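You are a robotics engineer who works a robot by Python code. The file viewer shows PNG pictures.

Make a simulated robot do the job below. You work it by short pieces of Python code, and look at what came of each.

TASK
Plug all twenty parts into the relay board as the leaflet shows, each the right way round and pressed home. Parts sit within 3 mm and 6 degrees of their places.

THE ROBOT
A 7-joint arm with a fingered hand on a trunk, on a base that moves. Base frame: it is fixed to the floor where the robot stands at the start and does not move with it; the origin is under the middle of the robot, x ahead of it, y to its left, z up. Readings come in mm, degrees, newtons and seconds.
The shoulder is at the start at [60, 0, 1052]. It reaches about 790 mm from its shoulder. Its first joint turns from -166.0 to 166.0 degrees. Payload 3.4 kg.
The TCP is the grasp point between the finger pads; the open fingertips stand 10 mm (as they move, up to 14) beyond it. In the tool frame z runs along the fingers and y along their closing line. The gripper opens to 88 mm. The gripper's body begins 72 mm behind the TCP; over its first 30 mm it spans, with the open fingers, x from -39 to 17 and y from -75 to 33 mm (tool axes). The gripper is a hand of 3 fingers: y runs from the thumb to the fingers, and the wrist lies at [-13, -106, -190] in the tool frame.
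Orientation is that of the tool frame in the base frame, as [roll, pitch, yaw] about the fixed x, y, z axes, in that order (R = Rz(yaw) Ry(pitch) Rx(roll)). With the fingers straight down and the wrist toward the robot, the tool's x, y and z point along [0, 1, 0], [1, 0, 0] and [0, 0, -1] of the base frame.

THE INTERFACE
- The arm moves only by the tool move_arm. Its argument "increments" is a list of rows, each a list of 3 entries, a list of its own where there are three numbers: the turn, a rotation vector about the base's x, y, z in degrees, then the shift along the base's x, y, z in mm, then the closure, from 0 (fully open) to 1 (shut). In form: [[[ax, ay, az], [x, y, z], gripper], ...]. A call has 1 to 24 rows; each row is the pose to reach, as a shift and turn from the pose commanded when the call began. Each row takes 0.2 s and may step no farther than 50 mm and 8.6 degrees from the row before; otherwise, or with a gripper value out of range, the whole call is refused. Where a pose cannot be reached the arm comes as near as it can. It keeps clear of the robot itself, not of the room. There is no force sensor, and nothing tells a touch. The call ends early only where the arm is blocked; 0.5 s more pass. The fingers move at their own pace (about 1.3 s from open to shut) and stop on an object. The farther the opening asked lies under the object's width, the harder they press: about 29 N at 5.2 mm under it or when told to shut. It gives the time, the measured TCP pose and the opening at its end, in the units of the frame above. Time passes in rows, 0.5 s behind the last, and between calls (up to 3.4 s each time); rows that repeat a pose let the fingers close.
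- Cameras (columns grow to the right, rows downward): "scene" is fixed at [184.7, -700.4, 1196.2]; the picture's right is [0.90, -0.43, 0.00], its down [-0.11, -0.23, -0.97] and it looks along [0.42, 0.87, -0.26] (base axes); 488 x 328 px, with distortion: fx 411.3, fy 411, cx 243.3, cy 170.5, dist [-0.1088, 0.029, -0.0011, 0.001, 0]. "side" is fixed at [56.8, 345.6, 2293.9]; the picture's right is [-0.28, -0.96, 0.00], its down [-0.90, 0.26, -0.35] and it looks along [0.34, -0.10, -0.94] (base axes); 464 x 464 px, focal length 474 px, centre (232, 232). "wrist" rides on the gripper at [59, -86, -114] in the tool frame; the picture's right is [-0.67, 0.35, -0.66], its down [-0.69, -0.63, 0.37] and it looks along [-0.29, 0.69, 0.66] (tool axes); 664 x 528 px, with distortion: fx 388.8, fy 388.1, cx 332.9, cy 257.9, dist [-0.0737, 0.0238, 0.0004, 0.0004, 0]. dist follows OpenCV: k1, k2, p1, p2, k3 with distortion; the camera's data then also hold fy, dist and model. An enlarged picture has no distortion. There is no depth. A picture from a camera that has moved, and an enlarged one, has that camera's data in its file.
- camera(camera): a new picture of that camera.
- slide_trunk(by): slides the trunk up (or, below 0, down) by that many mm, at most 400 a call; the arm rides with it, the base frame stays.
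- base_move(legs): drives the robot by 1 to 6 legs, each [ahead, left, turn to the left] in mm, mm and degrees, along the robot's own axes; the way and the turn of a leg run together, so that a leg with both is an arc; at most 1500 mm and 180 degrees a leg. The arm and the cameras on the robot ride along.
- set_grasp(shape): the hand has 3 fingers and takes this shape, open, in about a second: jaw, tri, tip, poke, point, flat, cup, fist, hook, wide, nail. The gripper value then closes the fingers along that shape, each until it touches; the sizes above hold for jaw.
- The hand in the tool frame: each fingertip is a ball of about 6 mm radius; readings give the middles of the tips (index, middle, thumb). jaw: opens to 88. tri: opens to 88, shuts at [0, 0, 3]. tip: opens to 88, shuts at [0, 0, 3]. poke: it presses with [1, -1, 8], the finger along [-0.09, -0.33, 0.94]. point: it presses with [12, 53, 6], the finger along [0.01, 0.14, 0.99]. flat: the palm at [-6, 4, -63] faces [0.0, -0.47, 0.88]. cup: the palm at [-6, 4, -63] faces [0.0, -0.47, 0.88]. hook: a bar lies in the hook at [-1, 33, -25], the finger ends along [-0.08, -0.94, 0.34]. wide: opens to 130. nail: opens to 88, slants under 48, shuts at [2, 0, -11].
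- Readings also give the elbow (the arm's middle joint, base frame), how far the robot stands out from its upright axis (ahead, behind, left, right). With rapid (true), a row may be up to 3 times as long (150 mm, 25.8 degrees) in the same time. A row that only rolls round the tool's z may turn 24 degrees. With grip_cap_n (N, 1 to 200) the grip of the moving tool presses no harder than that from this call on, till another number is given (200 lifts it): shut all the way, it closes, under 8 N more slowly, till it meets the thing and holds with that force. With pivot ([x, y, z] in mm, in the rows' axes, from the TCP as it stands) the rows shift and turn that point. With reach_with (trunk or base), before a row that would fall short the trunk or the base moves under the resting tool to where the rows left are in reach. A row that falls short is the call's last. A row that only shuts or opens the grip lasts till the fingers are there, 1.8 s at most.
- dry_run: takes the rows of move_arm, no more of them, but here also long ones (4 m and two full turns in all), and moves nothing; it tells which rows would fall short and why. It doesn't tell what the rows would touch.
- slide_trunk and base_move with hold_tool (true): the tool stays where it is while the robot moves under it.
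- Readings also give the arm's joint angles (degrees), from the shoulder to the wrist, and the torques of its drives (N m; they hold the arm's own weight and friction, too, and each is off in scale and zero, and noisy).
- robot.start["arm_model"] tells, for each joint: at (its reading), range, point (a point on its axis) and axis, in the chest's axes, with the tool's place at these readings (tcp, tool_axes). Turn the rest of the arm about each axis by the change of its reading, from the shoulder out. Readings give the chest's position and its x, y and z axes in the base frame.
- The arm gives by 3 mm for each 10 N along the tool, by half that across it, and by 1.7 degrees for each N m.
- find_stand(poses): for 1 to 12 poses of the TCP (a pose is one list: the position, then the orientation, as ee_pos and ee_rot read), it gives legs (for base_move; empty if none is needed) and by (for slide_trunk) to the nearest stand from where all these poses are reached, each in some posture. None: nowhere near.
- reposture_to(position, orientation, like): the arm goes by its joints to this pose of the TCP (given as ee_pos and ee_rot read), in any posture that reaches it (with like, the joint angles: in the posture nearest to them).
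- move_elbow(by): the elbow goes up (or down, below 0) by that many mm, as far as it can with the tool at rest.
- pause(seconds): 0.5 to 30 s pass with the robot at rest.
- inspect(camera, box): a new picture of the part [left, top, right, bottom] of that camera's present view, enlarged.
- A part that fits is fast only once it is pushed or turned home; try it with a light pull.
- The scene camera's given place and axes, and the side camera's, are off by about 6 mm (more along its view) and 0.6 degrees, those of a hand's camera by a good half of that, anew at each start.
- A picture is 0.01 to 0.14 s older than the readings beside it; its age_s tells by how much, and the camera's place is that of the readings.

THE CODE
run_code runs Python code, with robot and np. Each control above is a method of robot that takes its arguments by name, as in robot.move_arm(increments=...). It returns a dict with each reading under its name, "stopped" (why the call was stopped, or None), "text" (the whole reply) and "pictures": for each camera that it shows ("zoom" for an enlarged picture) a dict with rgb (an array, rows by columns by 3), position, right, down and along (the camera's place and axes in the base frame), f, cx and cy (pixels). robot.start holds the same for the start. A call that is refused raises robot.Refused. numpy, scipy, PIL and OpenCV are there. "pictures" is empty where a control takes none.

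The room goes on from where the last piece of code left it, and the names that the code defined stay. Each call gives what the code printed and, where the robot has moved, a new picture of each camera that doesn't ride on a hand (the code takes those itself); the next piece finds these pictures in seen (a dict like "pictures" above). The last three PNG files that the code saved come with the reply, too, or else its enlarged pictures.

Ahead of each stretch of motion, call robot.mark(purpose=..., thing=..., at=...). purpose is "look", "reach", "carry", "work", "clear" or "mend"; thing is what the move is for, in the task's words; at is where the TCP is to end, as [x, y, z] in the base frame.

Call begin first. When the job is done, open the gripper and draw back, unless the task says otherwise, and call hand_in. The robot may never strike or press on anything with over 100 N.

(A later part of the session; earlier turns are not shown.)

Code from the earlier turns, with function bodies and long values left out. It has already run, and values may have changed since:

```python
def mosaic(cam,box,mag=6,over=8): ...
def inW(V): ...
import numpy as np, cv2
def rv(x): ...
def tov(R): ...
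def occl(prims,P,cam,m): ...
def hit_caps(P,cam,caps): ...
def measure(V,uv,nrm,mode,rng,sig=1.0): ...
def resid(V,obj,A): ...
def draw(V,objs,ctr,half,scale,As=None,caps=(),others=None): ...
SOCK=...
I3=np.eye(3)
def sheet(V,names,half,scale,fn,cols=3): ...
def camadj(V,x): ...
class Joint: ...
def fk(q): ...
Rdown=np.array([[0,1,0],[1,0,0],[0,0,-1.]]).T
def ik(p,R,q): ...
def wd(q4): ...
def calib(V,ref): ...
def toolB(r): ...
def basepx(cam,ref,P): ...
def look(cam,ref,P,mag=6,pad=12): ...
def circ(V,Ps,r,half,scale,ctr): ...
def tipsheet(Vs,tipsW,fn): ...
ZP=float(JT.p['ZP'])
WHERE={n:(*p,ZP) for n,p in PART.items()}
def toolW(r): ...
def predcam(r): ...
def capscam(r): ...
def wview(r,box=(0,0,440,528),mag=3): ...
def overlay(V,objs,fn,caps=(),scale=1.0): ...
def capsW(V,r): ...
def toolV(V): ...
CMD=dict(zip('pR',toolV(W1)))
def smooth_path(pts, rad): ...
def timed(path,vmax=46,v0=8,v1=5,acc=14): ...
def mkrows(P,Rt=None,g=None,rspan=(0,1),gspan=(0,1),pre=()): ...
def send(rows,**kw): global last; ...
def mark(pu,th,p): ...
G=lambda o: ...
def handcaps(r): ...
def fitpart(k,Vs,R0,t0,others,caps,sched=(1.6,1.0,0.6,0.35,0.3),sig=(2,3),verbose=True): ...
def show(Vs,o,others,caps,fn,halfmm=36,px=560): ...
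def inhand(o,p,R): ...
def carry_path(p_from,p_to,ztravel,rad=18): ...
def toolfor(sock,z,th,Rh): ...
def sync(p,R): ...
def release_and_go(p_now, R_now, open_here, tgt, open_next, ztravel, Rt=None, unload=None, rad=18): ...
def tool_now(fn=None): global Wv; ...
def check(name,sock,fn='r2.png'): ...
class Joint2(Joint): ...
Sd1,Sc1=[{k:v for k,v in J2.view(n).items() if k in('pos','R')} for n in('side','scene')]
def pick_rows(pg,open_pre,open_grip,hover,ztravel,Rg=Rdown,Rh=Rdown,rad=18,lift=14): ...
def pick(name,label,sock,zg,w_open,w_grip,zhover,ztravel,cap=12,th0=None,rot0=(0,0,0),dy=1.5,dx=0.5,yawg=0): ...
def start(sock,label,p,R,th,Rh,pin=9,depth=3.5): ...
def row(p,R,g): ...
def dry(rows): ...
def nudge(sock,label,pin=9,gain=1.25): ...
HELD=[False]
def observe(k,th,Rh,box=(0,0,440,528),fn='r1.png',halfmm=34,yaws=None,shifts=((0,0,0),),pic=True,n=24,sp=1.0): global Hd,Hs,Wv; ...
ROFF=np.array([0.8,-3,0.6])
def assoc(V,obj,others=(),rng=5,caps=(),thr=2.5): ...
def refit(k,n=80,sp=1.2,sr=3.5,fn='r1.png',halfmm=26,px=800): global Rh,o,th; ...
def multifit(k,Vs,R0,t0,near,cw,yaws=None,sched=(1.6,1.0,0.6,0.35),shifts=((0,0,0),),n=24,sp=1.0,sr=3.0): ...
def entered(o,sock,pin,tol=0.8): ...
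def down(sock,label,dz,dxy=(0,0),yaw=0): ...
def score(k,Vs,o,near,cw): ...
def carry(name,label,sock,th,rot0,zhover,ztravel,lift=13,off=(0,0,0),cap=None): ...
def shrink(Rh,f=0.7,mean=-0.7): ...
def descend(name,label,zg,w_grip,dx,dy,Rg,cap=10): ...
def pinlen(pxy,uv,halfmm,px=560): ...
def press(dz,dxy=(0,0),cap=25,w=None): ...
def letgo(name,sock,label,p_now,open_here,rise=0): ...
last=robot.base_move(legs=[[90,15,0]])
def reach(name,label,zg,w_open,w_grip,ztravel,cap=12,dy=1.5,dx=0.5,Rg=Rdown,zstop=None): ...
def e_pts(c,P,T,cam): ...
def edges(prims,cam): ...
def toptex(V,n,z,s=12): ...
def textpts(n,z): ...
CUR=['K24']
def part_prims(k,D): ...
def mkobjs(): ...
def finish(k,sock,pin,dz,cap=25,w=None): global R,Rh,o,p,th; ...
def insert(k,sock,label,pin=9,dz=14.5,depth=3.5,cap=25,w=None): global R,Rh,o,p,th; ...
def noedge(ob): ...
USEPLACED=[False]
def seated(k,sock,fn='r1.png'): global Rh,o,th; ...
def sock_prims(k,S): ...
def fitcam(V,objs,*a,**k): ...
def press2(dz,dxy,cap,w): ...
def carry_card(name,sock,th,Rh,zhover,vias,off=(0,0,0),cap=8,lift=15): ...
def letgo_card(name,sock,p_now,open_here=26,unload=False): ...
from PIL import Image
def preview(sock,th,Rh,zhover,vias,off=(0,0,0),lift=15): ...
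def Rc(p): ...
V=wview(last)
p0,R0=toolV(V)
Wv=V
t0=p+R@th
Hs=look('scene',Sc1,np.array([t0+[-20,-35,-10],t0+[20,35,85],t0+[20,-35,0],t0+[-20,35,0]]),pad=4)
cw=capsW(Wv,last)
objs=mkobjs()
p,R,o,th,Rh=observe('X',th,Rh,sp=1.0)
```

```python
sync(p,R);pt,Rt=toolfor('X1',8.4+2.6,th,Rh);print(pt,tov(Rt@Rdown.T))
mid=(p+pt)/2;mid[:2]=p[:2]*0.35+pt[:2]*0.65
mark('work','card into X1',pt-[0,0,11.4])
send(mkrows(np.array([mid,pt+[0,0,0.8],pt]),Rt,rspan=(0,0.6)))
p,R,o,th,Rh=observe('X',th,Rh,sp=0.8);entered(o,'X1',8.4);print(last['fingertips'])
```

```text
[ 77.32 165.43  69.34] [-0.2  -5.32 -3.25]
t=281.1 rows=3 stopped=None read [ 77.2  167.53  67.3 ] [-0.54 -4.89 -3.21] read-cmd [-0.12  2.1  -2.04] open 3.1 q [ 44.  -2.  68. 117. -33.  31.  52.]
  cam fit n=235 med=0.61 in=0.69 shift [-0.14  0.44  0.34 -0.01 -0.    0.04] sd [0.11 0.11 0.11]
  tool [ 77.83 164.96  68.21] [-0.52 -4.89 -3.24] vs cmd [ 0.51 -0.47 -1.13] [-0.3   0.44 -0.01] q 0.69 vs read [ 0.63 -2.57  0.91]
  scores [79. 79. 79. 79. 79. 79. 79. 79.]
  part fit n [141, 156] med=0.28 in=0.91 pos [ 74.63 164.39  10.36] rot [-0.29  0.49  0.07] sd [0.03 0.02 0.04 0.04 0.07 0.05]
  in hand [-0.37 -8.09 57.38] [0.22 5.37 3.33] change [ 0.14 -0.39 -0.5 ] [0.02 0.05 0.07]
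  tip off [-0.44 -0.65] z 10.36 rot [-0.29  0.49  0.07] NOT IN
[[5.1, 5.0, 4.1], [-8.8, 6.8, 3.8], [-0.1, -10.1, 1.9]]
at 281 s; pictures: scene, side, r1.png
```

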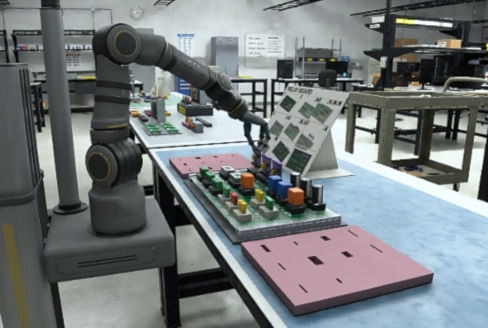

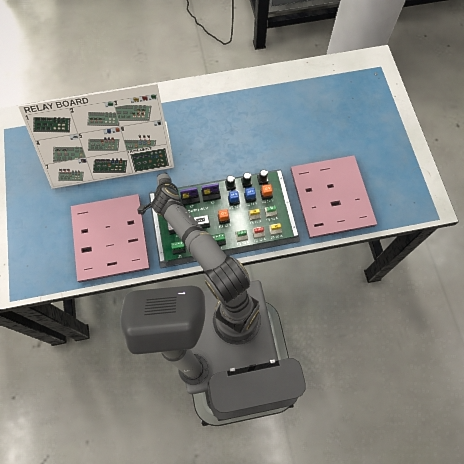

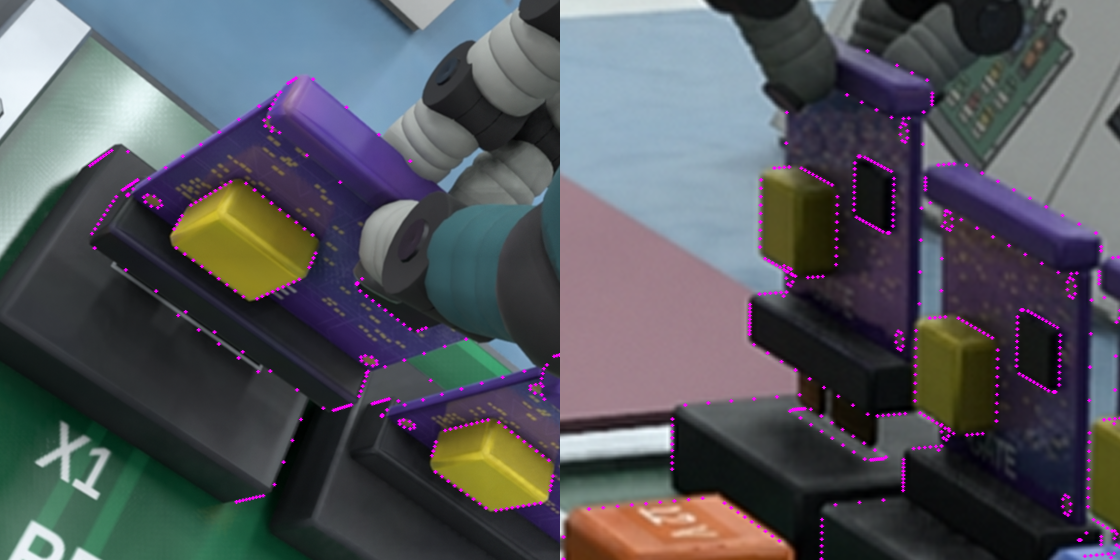

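```python
c_=CMD['p']+[0.3,0.8,0]
P=np.array([c_-[0,0,0.4],c_-[0,0,1.8],c_-[0.1,0,3.6],c_-[0.3,0,5.6]])
send(mkrows(P))
p,R,o,th,Rh=observe('X',th,Rh,sp=0.8,shifts=((0,0,0),(0,0,2)));entered(o,'X1',8.4);print(last['fingertips'],last['joint torques'])
```

```text
t=282.4 rows=4 stopped=None read [ 79.69 168.94  63.3 ] [-0.54 -4.99 -3.21] read-cmd [ 2.37  2.71 -0.44] open 3.7 q [ 44.  -1.  69. 117. -38.  31.  56.]
  cam fit n=206 med=0.65 in=0.71 shift [-1.55  0.09 -0.18 -0.02  0.01  0.02] sd [0.14 0.14 0.15]
  tool [ 78.91 166.    63.71] [-0.54 -4.99 -3.24] vs cmd [ 1.59 -0.23 -0.03] [-0.33  0.35  0.  ] q 0.71 vs read [-0.78 -2.94  0.41]
  scores [81. 81. 81. 81. 81. 81. 81. 81.]
  part fit n [147, 154] med=0.25 in=0.89 pos [ 75.21 164.63   7.14] rot [-1.15  0.73 -0.1 ] sd [0.03 0.02 0.04 0.04 0.07 0.05]
  in hand [-1.2  -8.54 56.05] [-0.64  5.68  3.19] change [-0.82 -0.45 -1.32] [-0.87  0.28 -0.09]
  tip off [ 0.1  -0.54] z 7.14 rot [-1.15  0.73 -0.1 ] NOT IN
[[5.1, 5.0, 4.1], [-8.8, 6.8, 3.8], [-0.1, -10.1, 1.9]] [-0.02, -0.88, 0.19, -2.88, -0.02, 0.13, 0.04]
at 282 s; pictures: scene, side, r1.png
```

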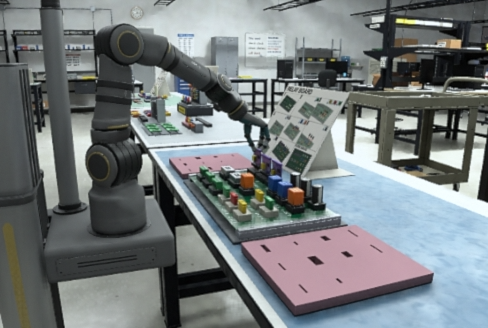

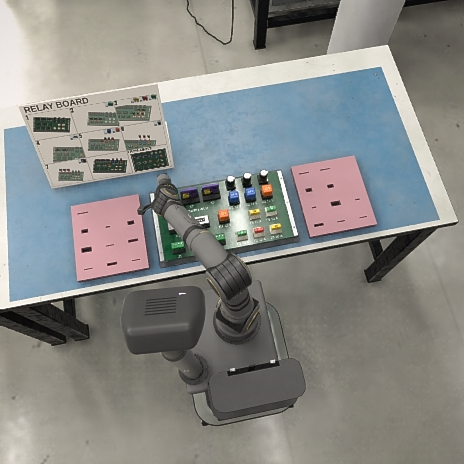

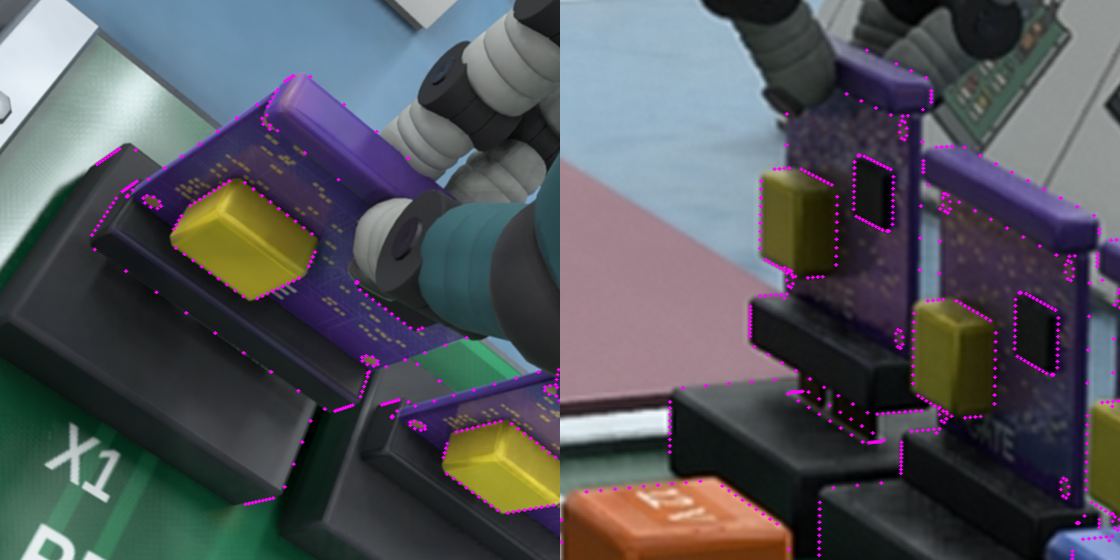

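```python
press(15.8,(-2.8,0.0),25)
p,R,o,th,Rh=observe('X',th,Rh,pic=False,n=1);seated('X','X1')
```

```text
t=284.0 rows=5 stopped=None read [ 75.64 169.4   47.4 ] [-0.54 -4.99 -3.11] read-cmd [ 1.12  3.17 -0.54] open 1.8 q [ 43.   1.  70. 119. -44.  30.  62.]
  tips [[5.3, 2.8, 3.7], [-8.1, 3.9, 2.0], [0.2, -7.1, 1.6]] tq [-1.03, -1.49, 1.14, -1.93, 0.26, -0.1, 0.02]
  cam fit n=168 med=0.56 in=0.64 shift [-0.53 -0.88  2.66 -0.03  0.    0.03] sd [0.15 0.17 0.15]
  tool [ 75.85 165.48  50.63] [-0.53 -4.98 -3.15] vs cmd [ 1.33 -0.75  2.69] [-0.32  0.36  0.09] q 0.64 vs read [ 0.21 -3.92  3.23]
  scores [-68.]
  part fit n [49, 69] med=0.42 in=0.81 pos [ 75.3  161.99  -7.11] rot [-3.08 -2.9  -0.34] sd [0.06 0.04 0.09 0.07 0.14 0.12]
  in hand [-3.13 -5.38 57.51] [-2.48  1.99  2.92] change [-1.93  3.16  1.46] [-1.75 -3.74 -0.16]
  scores [69. 69. 69. 69. 69. 69. 69. 69.]
  part fit n [137, 150] med=0.29 in=0.86 pos [ 74.78 165.03  -0.13] rot [ 0.01 -1.69  0.06] sd [0.03 0.02 0.04 0.04 0.07 0.05]
  seat off [-0.22  0.03  0.27] in hand [-0.17 -5.46 50.48]
at 284 s; pictures: scene, side, r1.png
```

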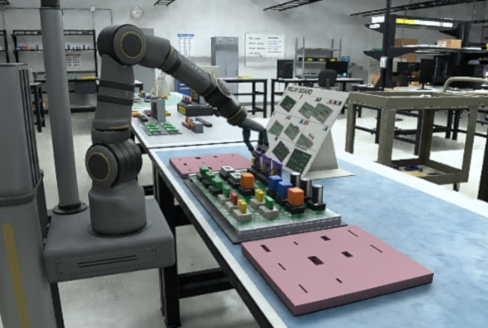

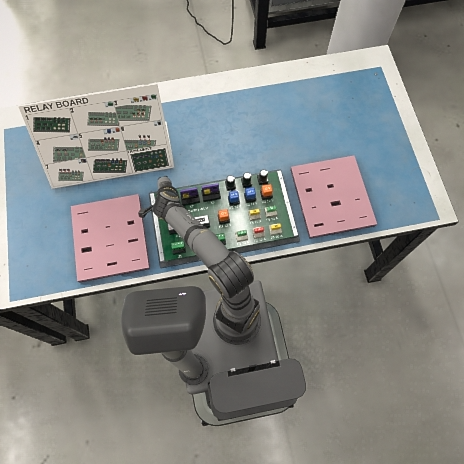

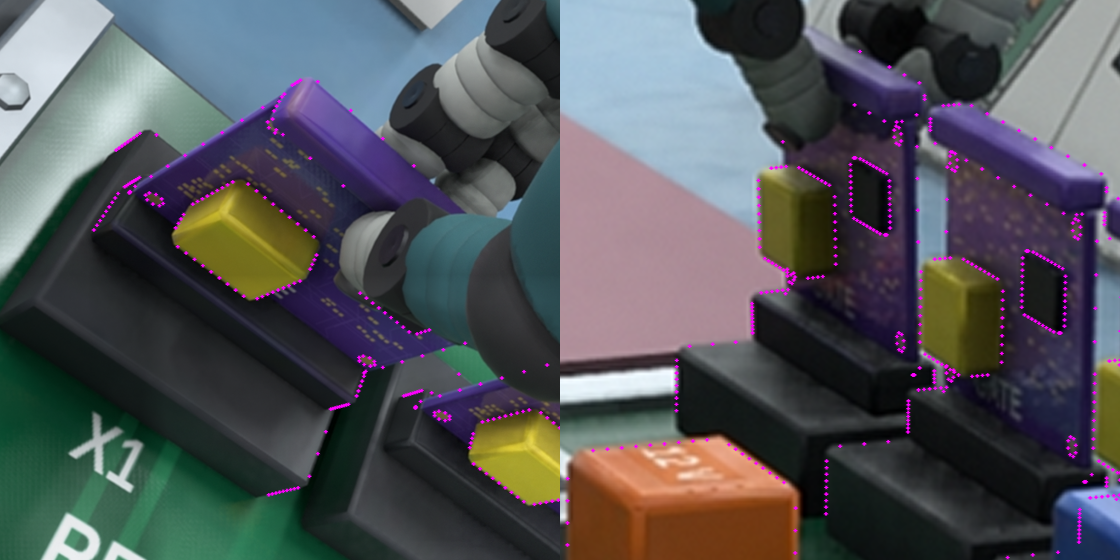

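```python
press(3.2,(1.2,0.3),25)
p,R,o,th,Rh=observe('X',th,Rh,pic=False,n=1);seated('X','X1')
```

```text
t=284.8 rows=2 stopped=None read [ 78.35 168.13  46.8 ] [-0.54 -5.29 -3.11] read-cmd [2.63 1.6  2.06] open 1.8 q [ 43.   3.  70. 119. -48.  30.  64.]
  tips [[5.3, 2.8, 3.7], [-8.1, 3.9, 2.0], [0.2, -7.1, 1.6]] tq [-1.27, -0.55, 0.84, -1.08, 0.38, 0.29, -0.05]
  cam fit n=161 med=0.48 in=0.71 shift [-0.68  0.69 -0.93 -0.02 -0.    0.01] sd [0.14 0.15 0.13]
  tool [ 78.43 165.8   46.44] [-0.54 -5.28 -3.13] vs cmd [ 2.71 -0.73  1.7 ] [-0.34  0.06  0.11] q 0.71 vs read [ 0.07 -2.33 -0.36]
  scores [-48.]
  part fit n [80, 78] med=0.59 in=0.66 pos [ 77.32 164.08  -2.69] rot [-0.96 -2.98 -0.44] sd [0.05 0.03 0.08 0.06 0.1  0.08]
  in hand [-1.44 -5.54 48.84] [-0.36  2.27  2.72] change [-1.28 -0.08 -1.63] [-0.93 -1.04 -0.46]
  scores [74. 74. 74. 74. 74. 74. 74. 74.]
  part fit n [129, 146] med=0.26 in=0.88 pos [ 75.04 164.99  -0.2 ] rot [-0.25  0.22  0.08] sd [0.03 0.02 0.04 0.04 0.07 0.05]
  seat off [ 0.04 -0.01  0.2 ] in hand [-0.68 -7.62 46.15]
at 285 s; pictures: scene, side, r1.png
```

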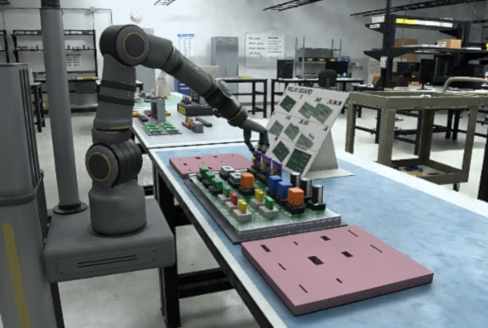

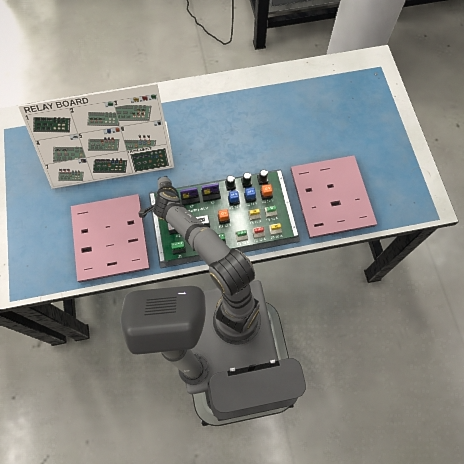

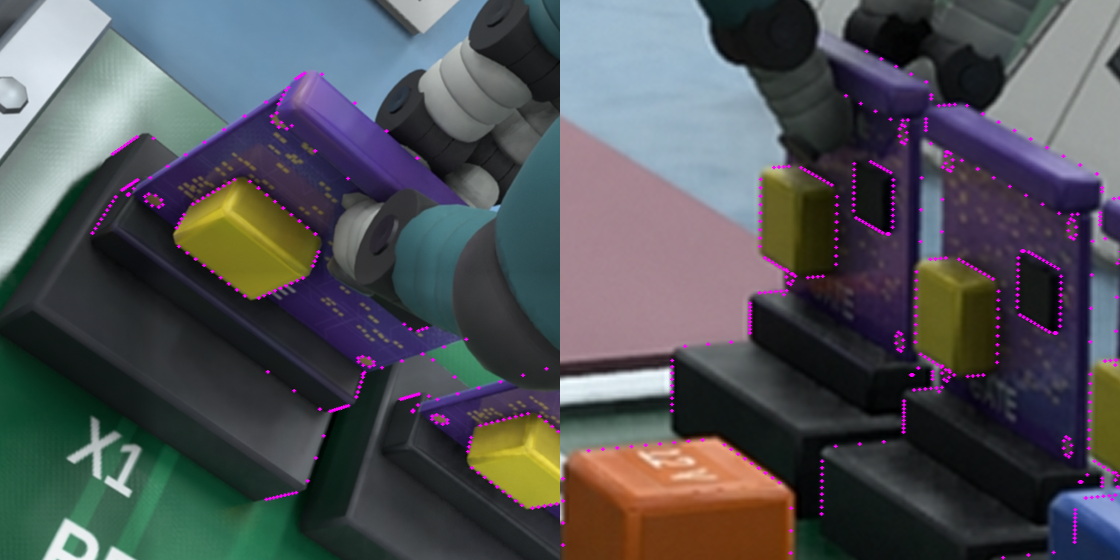

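```python
c_=CMD['p'].copy();Rr_=CMD['R'].copy();pe=np.array([-10,190,210.])
mark('clear','card in X1',pe)
rows=[row(c_+[0.3,0,0.3],Rr_,G(12)),row(c_+[0.3,0,1.0],Rr_,G(28)),row(c_+[0.3,0,1.0],Rr_,G(34))]
P=timed(smooth_path([c_+[0.3,0,1],c_+[0.3,0,62],pe],18),v0=8,v1=6,acc=12)
rows+=[row(q,Rr_,G(34) if q[2]<85 else 0.0) for q in P]
print(np.round(P).tolist());dry(rows)
send(rows[:2]+rows[3:])
WHERE['X_L']=(75,165,-0.3);objs=mkobjs()
check('X_L','X1')
```

```text
[[76.0, 167.0, 54.0], [76.0, 167.0, 73.0], [73.0, 167.0, 104.0], [49.0, 174.0, 139.0], [23.0, 181.0, 170.0], [5.0, 186.0, 192.0], [-6.0, 189.0, 206.0], [-10.0, 190.0, 210.0]]
t=289.5 rows=10 stopped=None read [ -9.95 195.03 205.8 ] [-0.63 -4.89 -3.11] read-cmd [ 0.05  5.03 -4.2 ] open 86.6 q [ 23. -28.  43. 107.   1.  56.  26.]
  part fit n [171, 159] med=0.28 in=0.86 pos [ 75.   165.16  -0.13] rot [ 0.14 -1.01  0.06] sd [0.05 0.05 0.05 0.1  0.13 0.11]
  X_L in X1: off [-0.    0.16  0.11] [ 0.14 -1.01  0.06]
at 290 s; pictures: scene, side, r2.png
```

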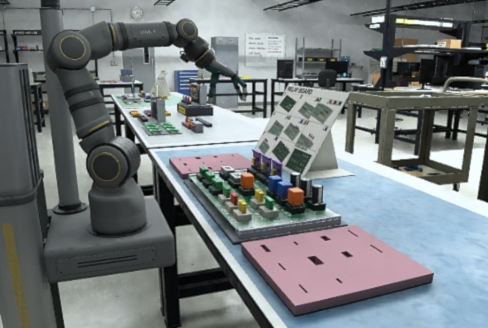

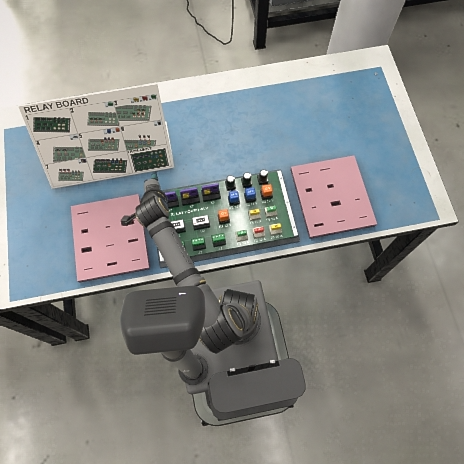

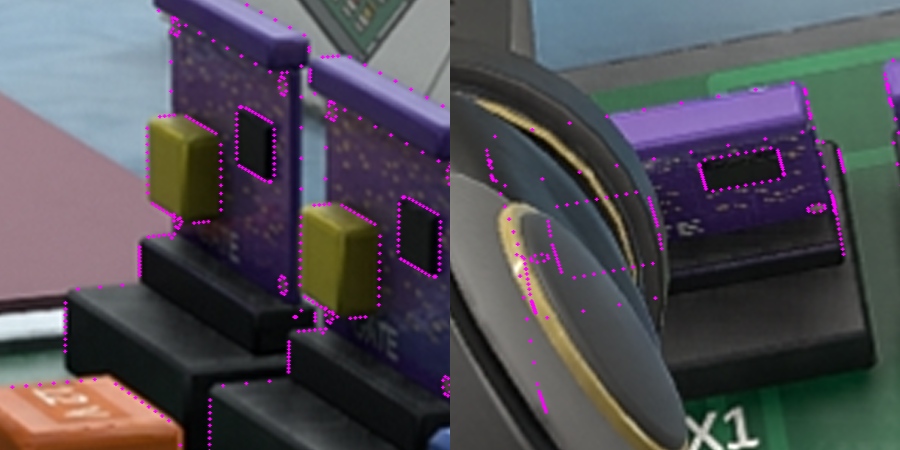

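```python
placed={'T_R':'J3','T_L2':'J2','T_L1':'J1','F30a':'F1','F50':'F2','F20R':'F3','F20L':'F4','F30b':'F5','U_L':'U1','U_R':'U2','K12L':'K1','K24L':'K2','K24R':'K3','K12R':'K4','C_L':'C1','C_R1':'C2','C_R2':'C3','X_R1':'X2','X_R2':'X3','X_L':'X1'}
HELD[0]=False
for n_,s_ in placed.items():
    CUR[0]=n_[:3] if n_[0]=='K' else None
    try: check(n_,s_,fn='r2.png')
    except Exception as e: print(n_,'ERR',e)
M1=mosaic('scene',[180,140,345,245]);Image.fromarray(M1['rgb']).resize((int(M1['rgb'].shape[1]*1.4),int(M1['rgb'].shape[0]*1.4)),Image.BICUBIC).save('a.png')
M2=mosaic('side',[145,165,305,270]);Image.fromarray(M2['rgb']).resize((int(M2['rgb'].shape[1]*1.4),int(M2['rgb'].shape[0]*1.4)),Image.BICUBIC).save('b.png')
r=robot.camera(camera='wrist');Image.fromarray(r['pictures']['wrist']['rgb']).save('c.png')
```

```text
part fit n [99, 115] med=0.19 in=0.92 pos [-87.95  29.73  -0.38] rot [-0.12 -0.41  0.01] sd [0.04 0.05 0.07 0.25 0.35 0.17]
  T_R in J3: off [ 0.05 -0.27 -0.14] [-0.12 -0.41  0.01]
  part fit n [97, 117] med=0.22 in=0.93 pos [-88.04  95.32  -0.23] rot [ 0.22 -0.24  0.02] sd [0.05 0.05 0.08 0.28 0.39 0.21]
  T_L2 in J2: off [-0.04  0.32  0.01] [ 0.22 -0.24  0.02]
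  part fit n [85, 26] med=0.30 in=0.89 pos [-87.44 161.03  -0.6 ] rot [-0.15 -1.41  0.1 ] sd [0.07 0.12 0.09 0.34 0.54 0.26]
  T_L1 in J1: off [ 0.56  1.03 -0.36] [-0.15 -1.41  0.1 ]
  part fit n [71, 76] med=0.29 in=0.91 pos [-87.97 -45.19  -0.6 ] rot [-0.7  -0.43  0.81] sd [0.05 0.05 0.06 0.26 0.36 0.26]
  F30a in F1: off [ 0.03 -0.19 -0.36] [-0.7  -0.43  0.81]
  part fit n [72, 79] med=0.23 in=0.85 pos [ -87.93 -100.26   -0.52] rot [-0.52  0.39 -0.49] sd [0.05 0.05 0.05 0.21 0.34 0.26]
  F50 in F2: off [ 0.07 -0.26 -0.28] [-0.52  0.39 -0.49]
  part fit n [76, 73] med=0.19 in=0.87 pos [ -88.07 -155.05   -0.69] rot [0.31 0.98 0.52] sd [0.05 0.05 0.05 0.2  0.33 0.24]
  F20R in F3: off [-0.07 -0.05 -0.45] [0.31 0.98 0.52]
  part fit n [78, 73] med=0.26 in=0.83 pos [-25.   -99.84  -0.57] rot [ 0.22  0.19 -0.23] sd [0.05 0.05 0.05 0.21 0.35 0.26]
  F20L in F4: off [-0.    0.16 -0.33] [ 0.22  0.19 -0.23]
  part fit n [80, 77] med=0.17 in=0.88 pos [ -25.01 -155.17   -0.48] rot [ 0.01 -0.29 -0.11] sd [0.05 0.05 0.05 0.22 0.32 0.24]
  F30b in F5: off [-0.01 -0.17 -0.24] [ 0.01 -0.29 -0.11]
  part fit n [82, 63] med=0.19 in=0.93 pos [-17.91 155.9   -0.55] rot [0.08 0.2  0.7 ] sd [0.06 0.09 0.06 0.18 0.35 0.19]
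  U_L in U1: off [ 0.09  0.9  -0.31] [0.08 0.2  0.7 ]
  part fit n [60, 94] med=0.27 in=0.87 pos [-18.12  75.14  -0.34] rot [0.21 0.38 0.1 ] sd [0.07 0.06 0.07 0.19 0.4  0.22]
  U_R in U2: off [-0.12  0.14 -0.1 ] [0.21 0.38 0.1 ]
  part fit n [64, 125] med=0.23 in=0.95 pos [-18.12  -0.2   -0.21] rot [-0.07  0.14  0.13] sd [0.05 0.04 0.06 0.15 0.18 0.26]
  K12L in K1: off [-0.12 -0.2   0.03] [-0.07  0.14  0.13]
  part fit n [47, 128] med=0.23 in=0.93 pos [ 39.63 -45.41  -0.17] rot [ 0.09  0.46 -0.3 ] sd [0.06 0.04 0.06 0.16 0.2  0.3 ]
  K24L in K2: off [-0.37 -0.41  0.07] [ 0.09  0.46 -0.3 ]
  part fit n [47, 128] med=0.29 in=0.86 pos [  39.59 -100.23   -0.24] rot [-0.34  0.96  0.11] sd [0.06 0.05 0.07 0.2  0.21 0.35]
  K24R in K3: off [-0.41 -0.23 -0.  ] [-0.34  0.96  0.11]
  part fit n [64, 125] med=0.24 in=0.88 pos [  39.79 -155.05   -0.32] rot [0.25 0.35 0.56] sd [0.05 0.04 0.05 0.18 0.17 0.33]
  K12R in K4: off [-0.21 -0.05 -0.08] [0.25 0.35 0.56]
  part fit n [74, 96] med=0.24 in=0.91 pos [ 96.09 -45.21  -0.32] rot [-0.11 -0.03 -0.27] sd [0.06 0.05 0.06 0.19 0.2  0.37]
  C_L in C1: off [ 0.09 -0.21 -0.08] [-0.11 -0.03 -0.27]
  part fit n [103, 97] med=0.24 in=0.95 pos [  95.84 -100.4    -0.37] rot [ 0.01  0.86 -0.42] sd [0.05 0.05 0.05 0.17 0.17 0.34]
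  C_R1 in C2: off [-0.16 -0.4  -0.13] [ 0.01  0.86 -0.42]
  part fit n [112, 96] med=0.18 in=0.93 pos [  95.59 -155.54   -0.35] rot [-0.41  0.09 -0.4 ] sd [0.04 0.05 0.05 0.17 0.15 0.3 ]
  C_R2 in C3: off [-0.41 -0.54 -0.11] [-0.41  0.09 -0.4 ]
  part fit n [176, 203] med=0.23 in=0.95 pos [74.92 95.02 -0.33] rot [ 0.17 -0.1   0.13] sd [0.04 0.03 0.05 0.08 0.12 0.1 ]
  X_R1 in X2: off [-0.08  0.02 -0.09] [ 0.17 -0.1   0.13]
  part fit n [126, 188] med=0.21 in=0.94 pos [74.86 25.04 -0.28] rot [0.07 0.49 0.11] sd [0.04 0.03 0.05 0.1  0.13 0.1 ]
  X_R2 in X3: off [-0.14  0.04 -0.04] [0.07 0.49 0.11]
  part fit n [172, 158] med=0.27 in=0.86 pos [ 75.   165.15  -0.12] rot [ 0.15 -1.02  0.05] sd [0.04 0.05 0.05 0.1  0.13 0.11]
  X_L in X1: off [-0.    0.15  0.12] [ 0.15 -1.02  0.05]
at 290 s; pictures: a.png, b.png, c.png
```

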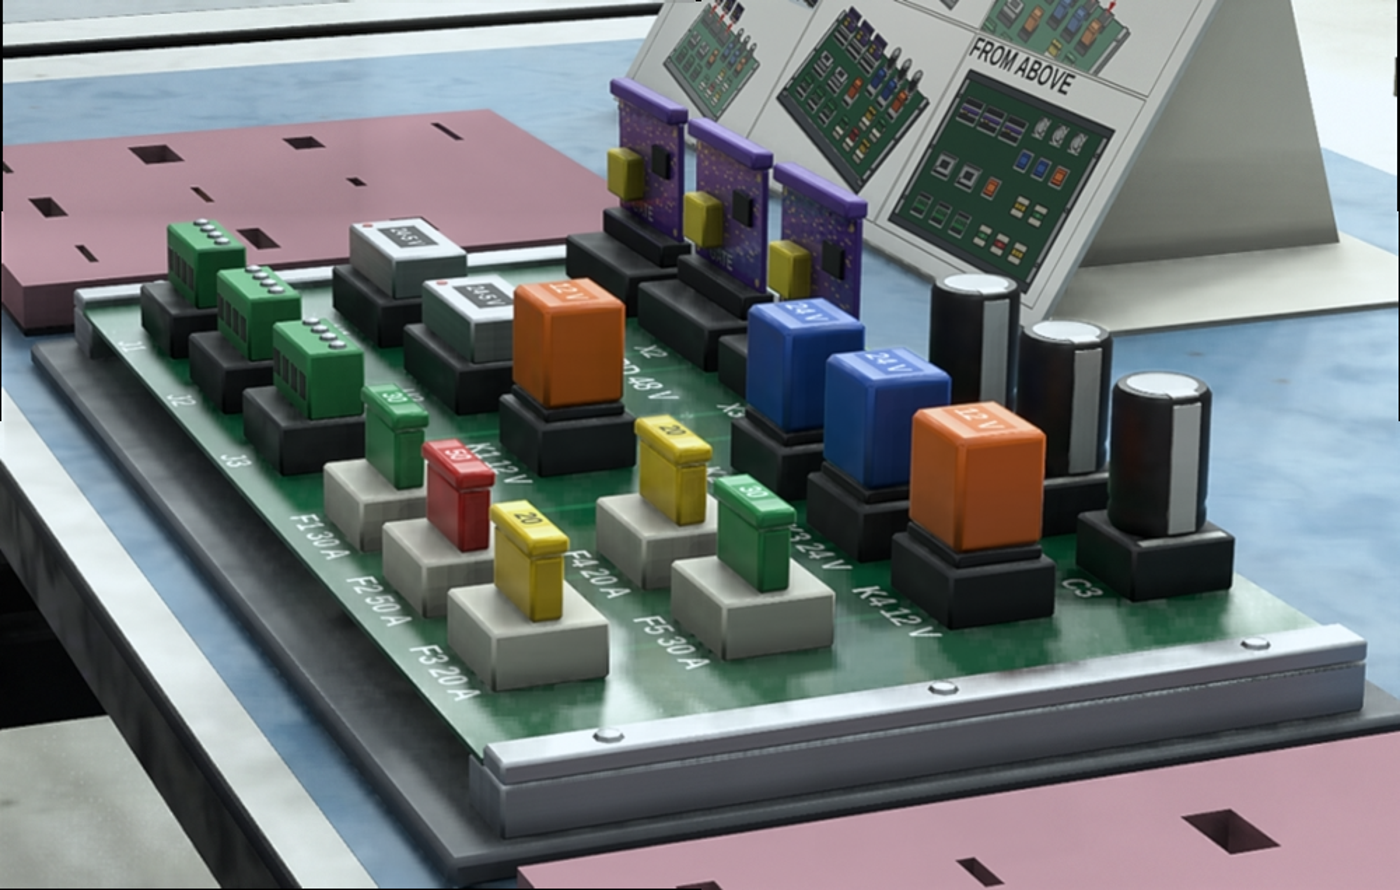

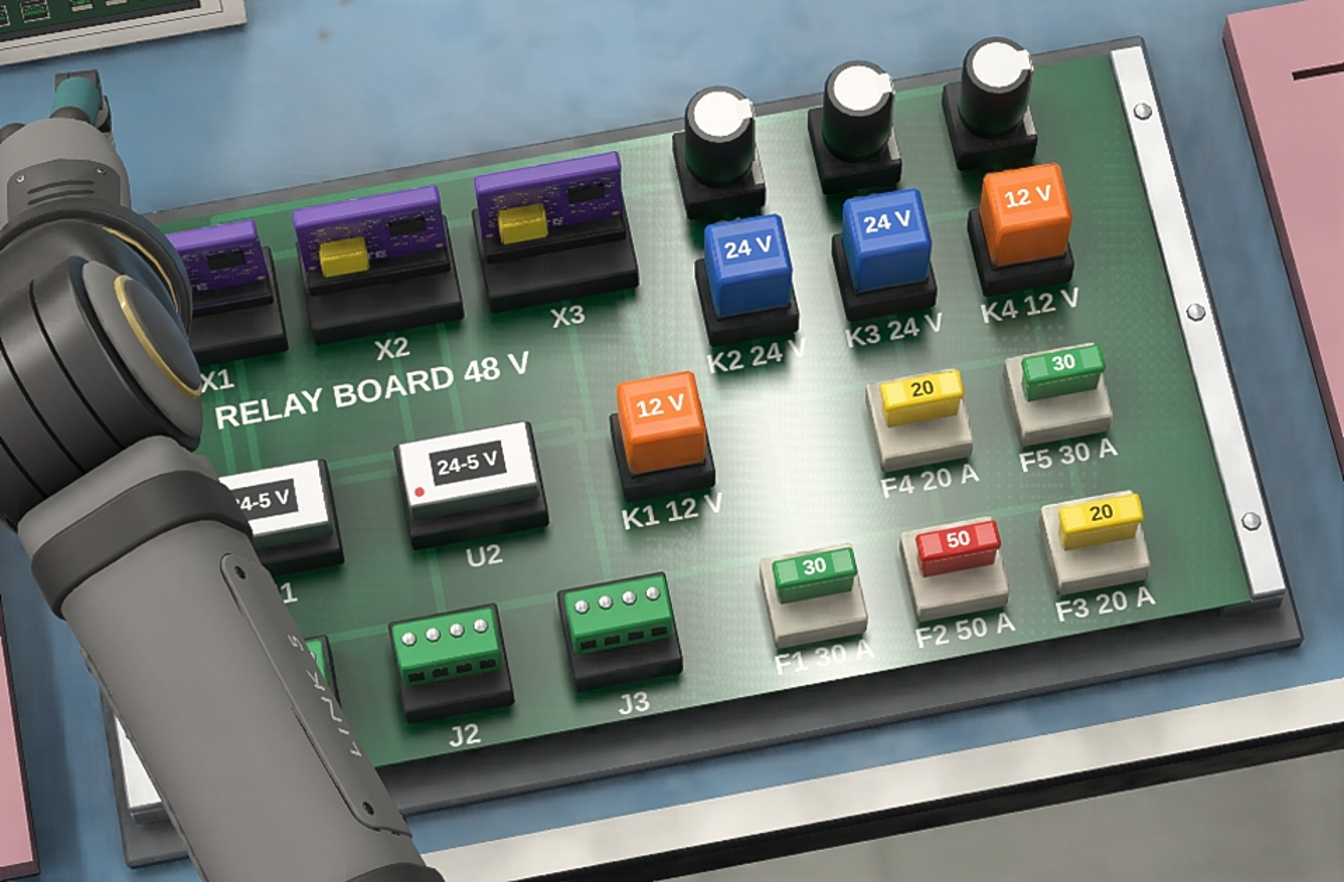

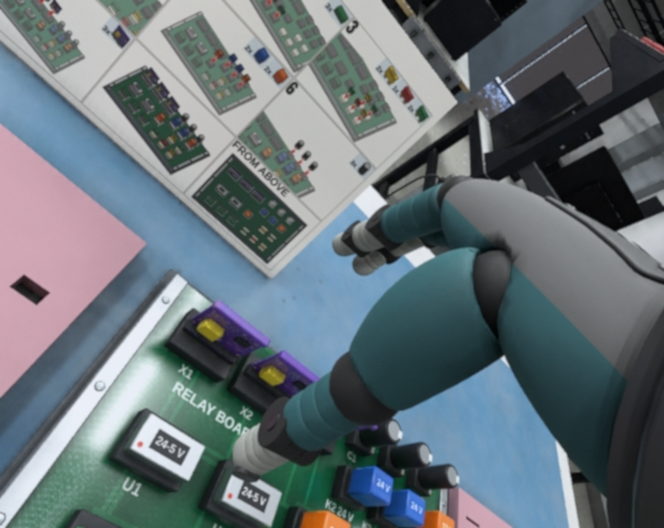

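```python
M3=mosaic('wrist',[95,55,315,275]);Image.fromarray(M3['rgb']).rotate(45,resample=Image.BICUBIC,expand=False).save('a.png')
V=wview(last,(0,250,440,528));V['pos']=V['pos']+ROFF
USEPLACED[0]=False
Wv=fitcam(V,objs,(20,12,7,4,2.5),capscam(last))
cw=capsW(Wv,last);HELD[0]=False;CUR[0]=None
for n_,s_ in (('X_R1','X2'),('X_L','X1')):
    t0=np.array([*SOCK[s_],-0.3]);A=look('scene',Sc1,np.array([t0+[-20,-20,-15],t0+[20,20,62],t0+[20,-30,0],t0+[-20,30,0]]),pad=4)
    near=[q for n,q in objs.items() if n!=n_ and np.linalg.norm(q[2]-t0)<250]
    o2,_=fitpart('X',[Wv,A],I3,t0,near,cw,(1.5,1,0.6,0.4))
show([Wv,A],o2,near,cw,'r2.png',55,640)
```

```text
cam fit n=113 med=0.20 in=0.95 shift [ 0.32 -0.73  0.56 -0.02  0.02  0.02] sd [0.13 0.12 0.15]
  part fit n [146, 172] med=0.32 in=0.92 pos [74.93 95.1  -0.48] rot [ 0.04 -0.21  0.22] sd [0.03 0.03 0.04 0.08 0.09 0.08]
  part fit n [194, 169] med=0.37 in=0.83 pos [ 74.85 165.09  -0.59] rot [-0.17 -0.89  0.03] sd [0.03 0.03 0.05 0.07 0.08 0.07]
at 290 s; pictures: a.png, r2.png
```

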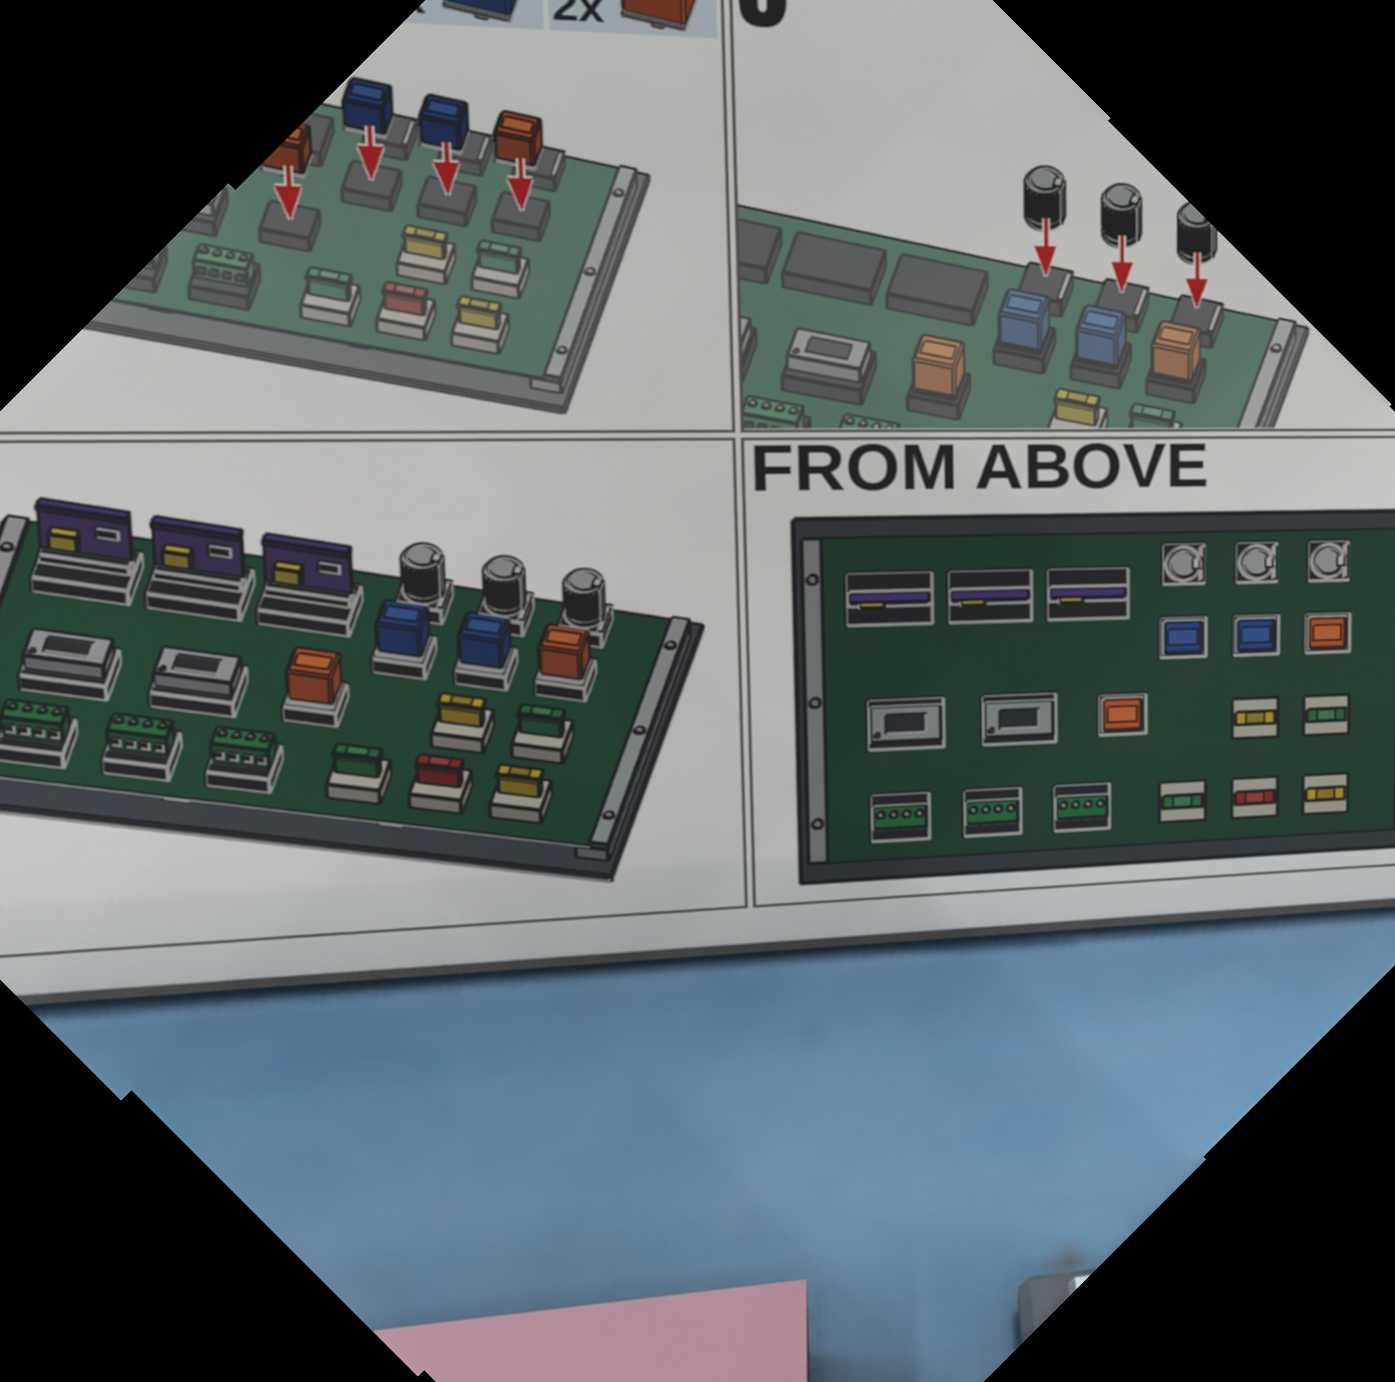

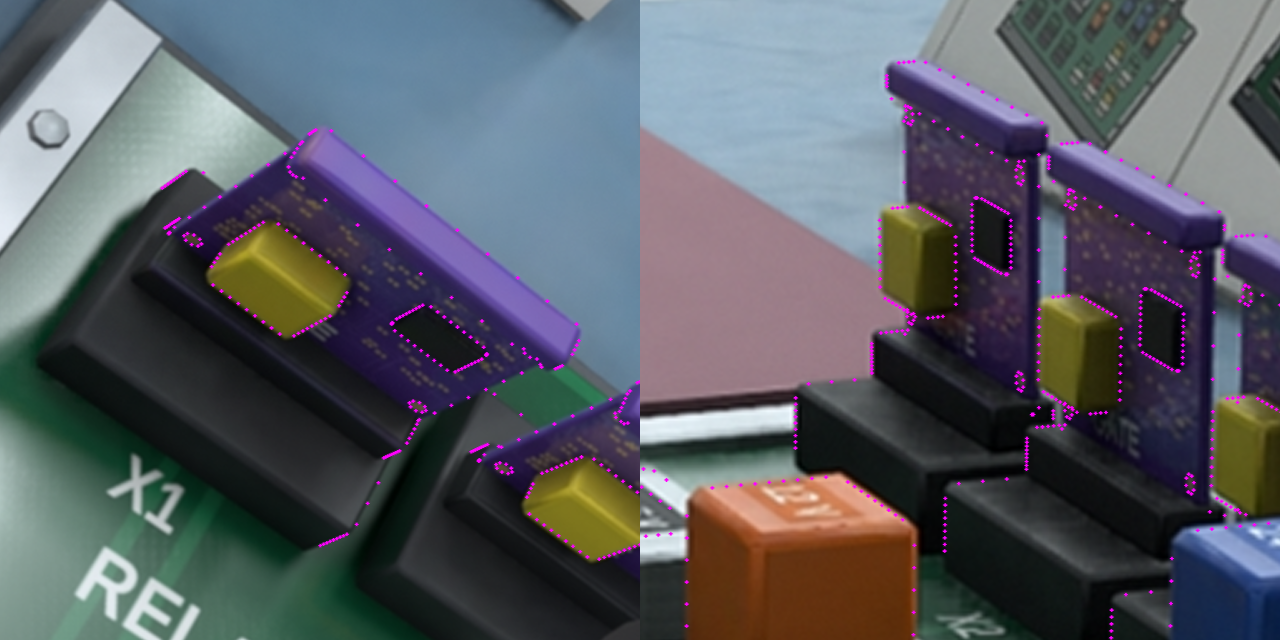

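Request:
hand_in()

```text
Handed in.
```

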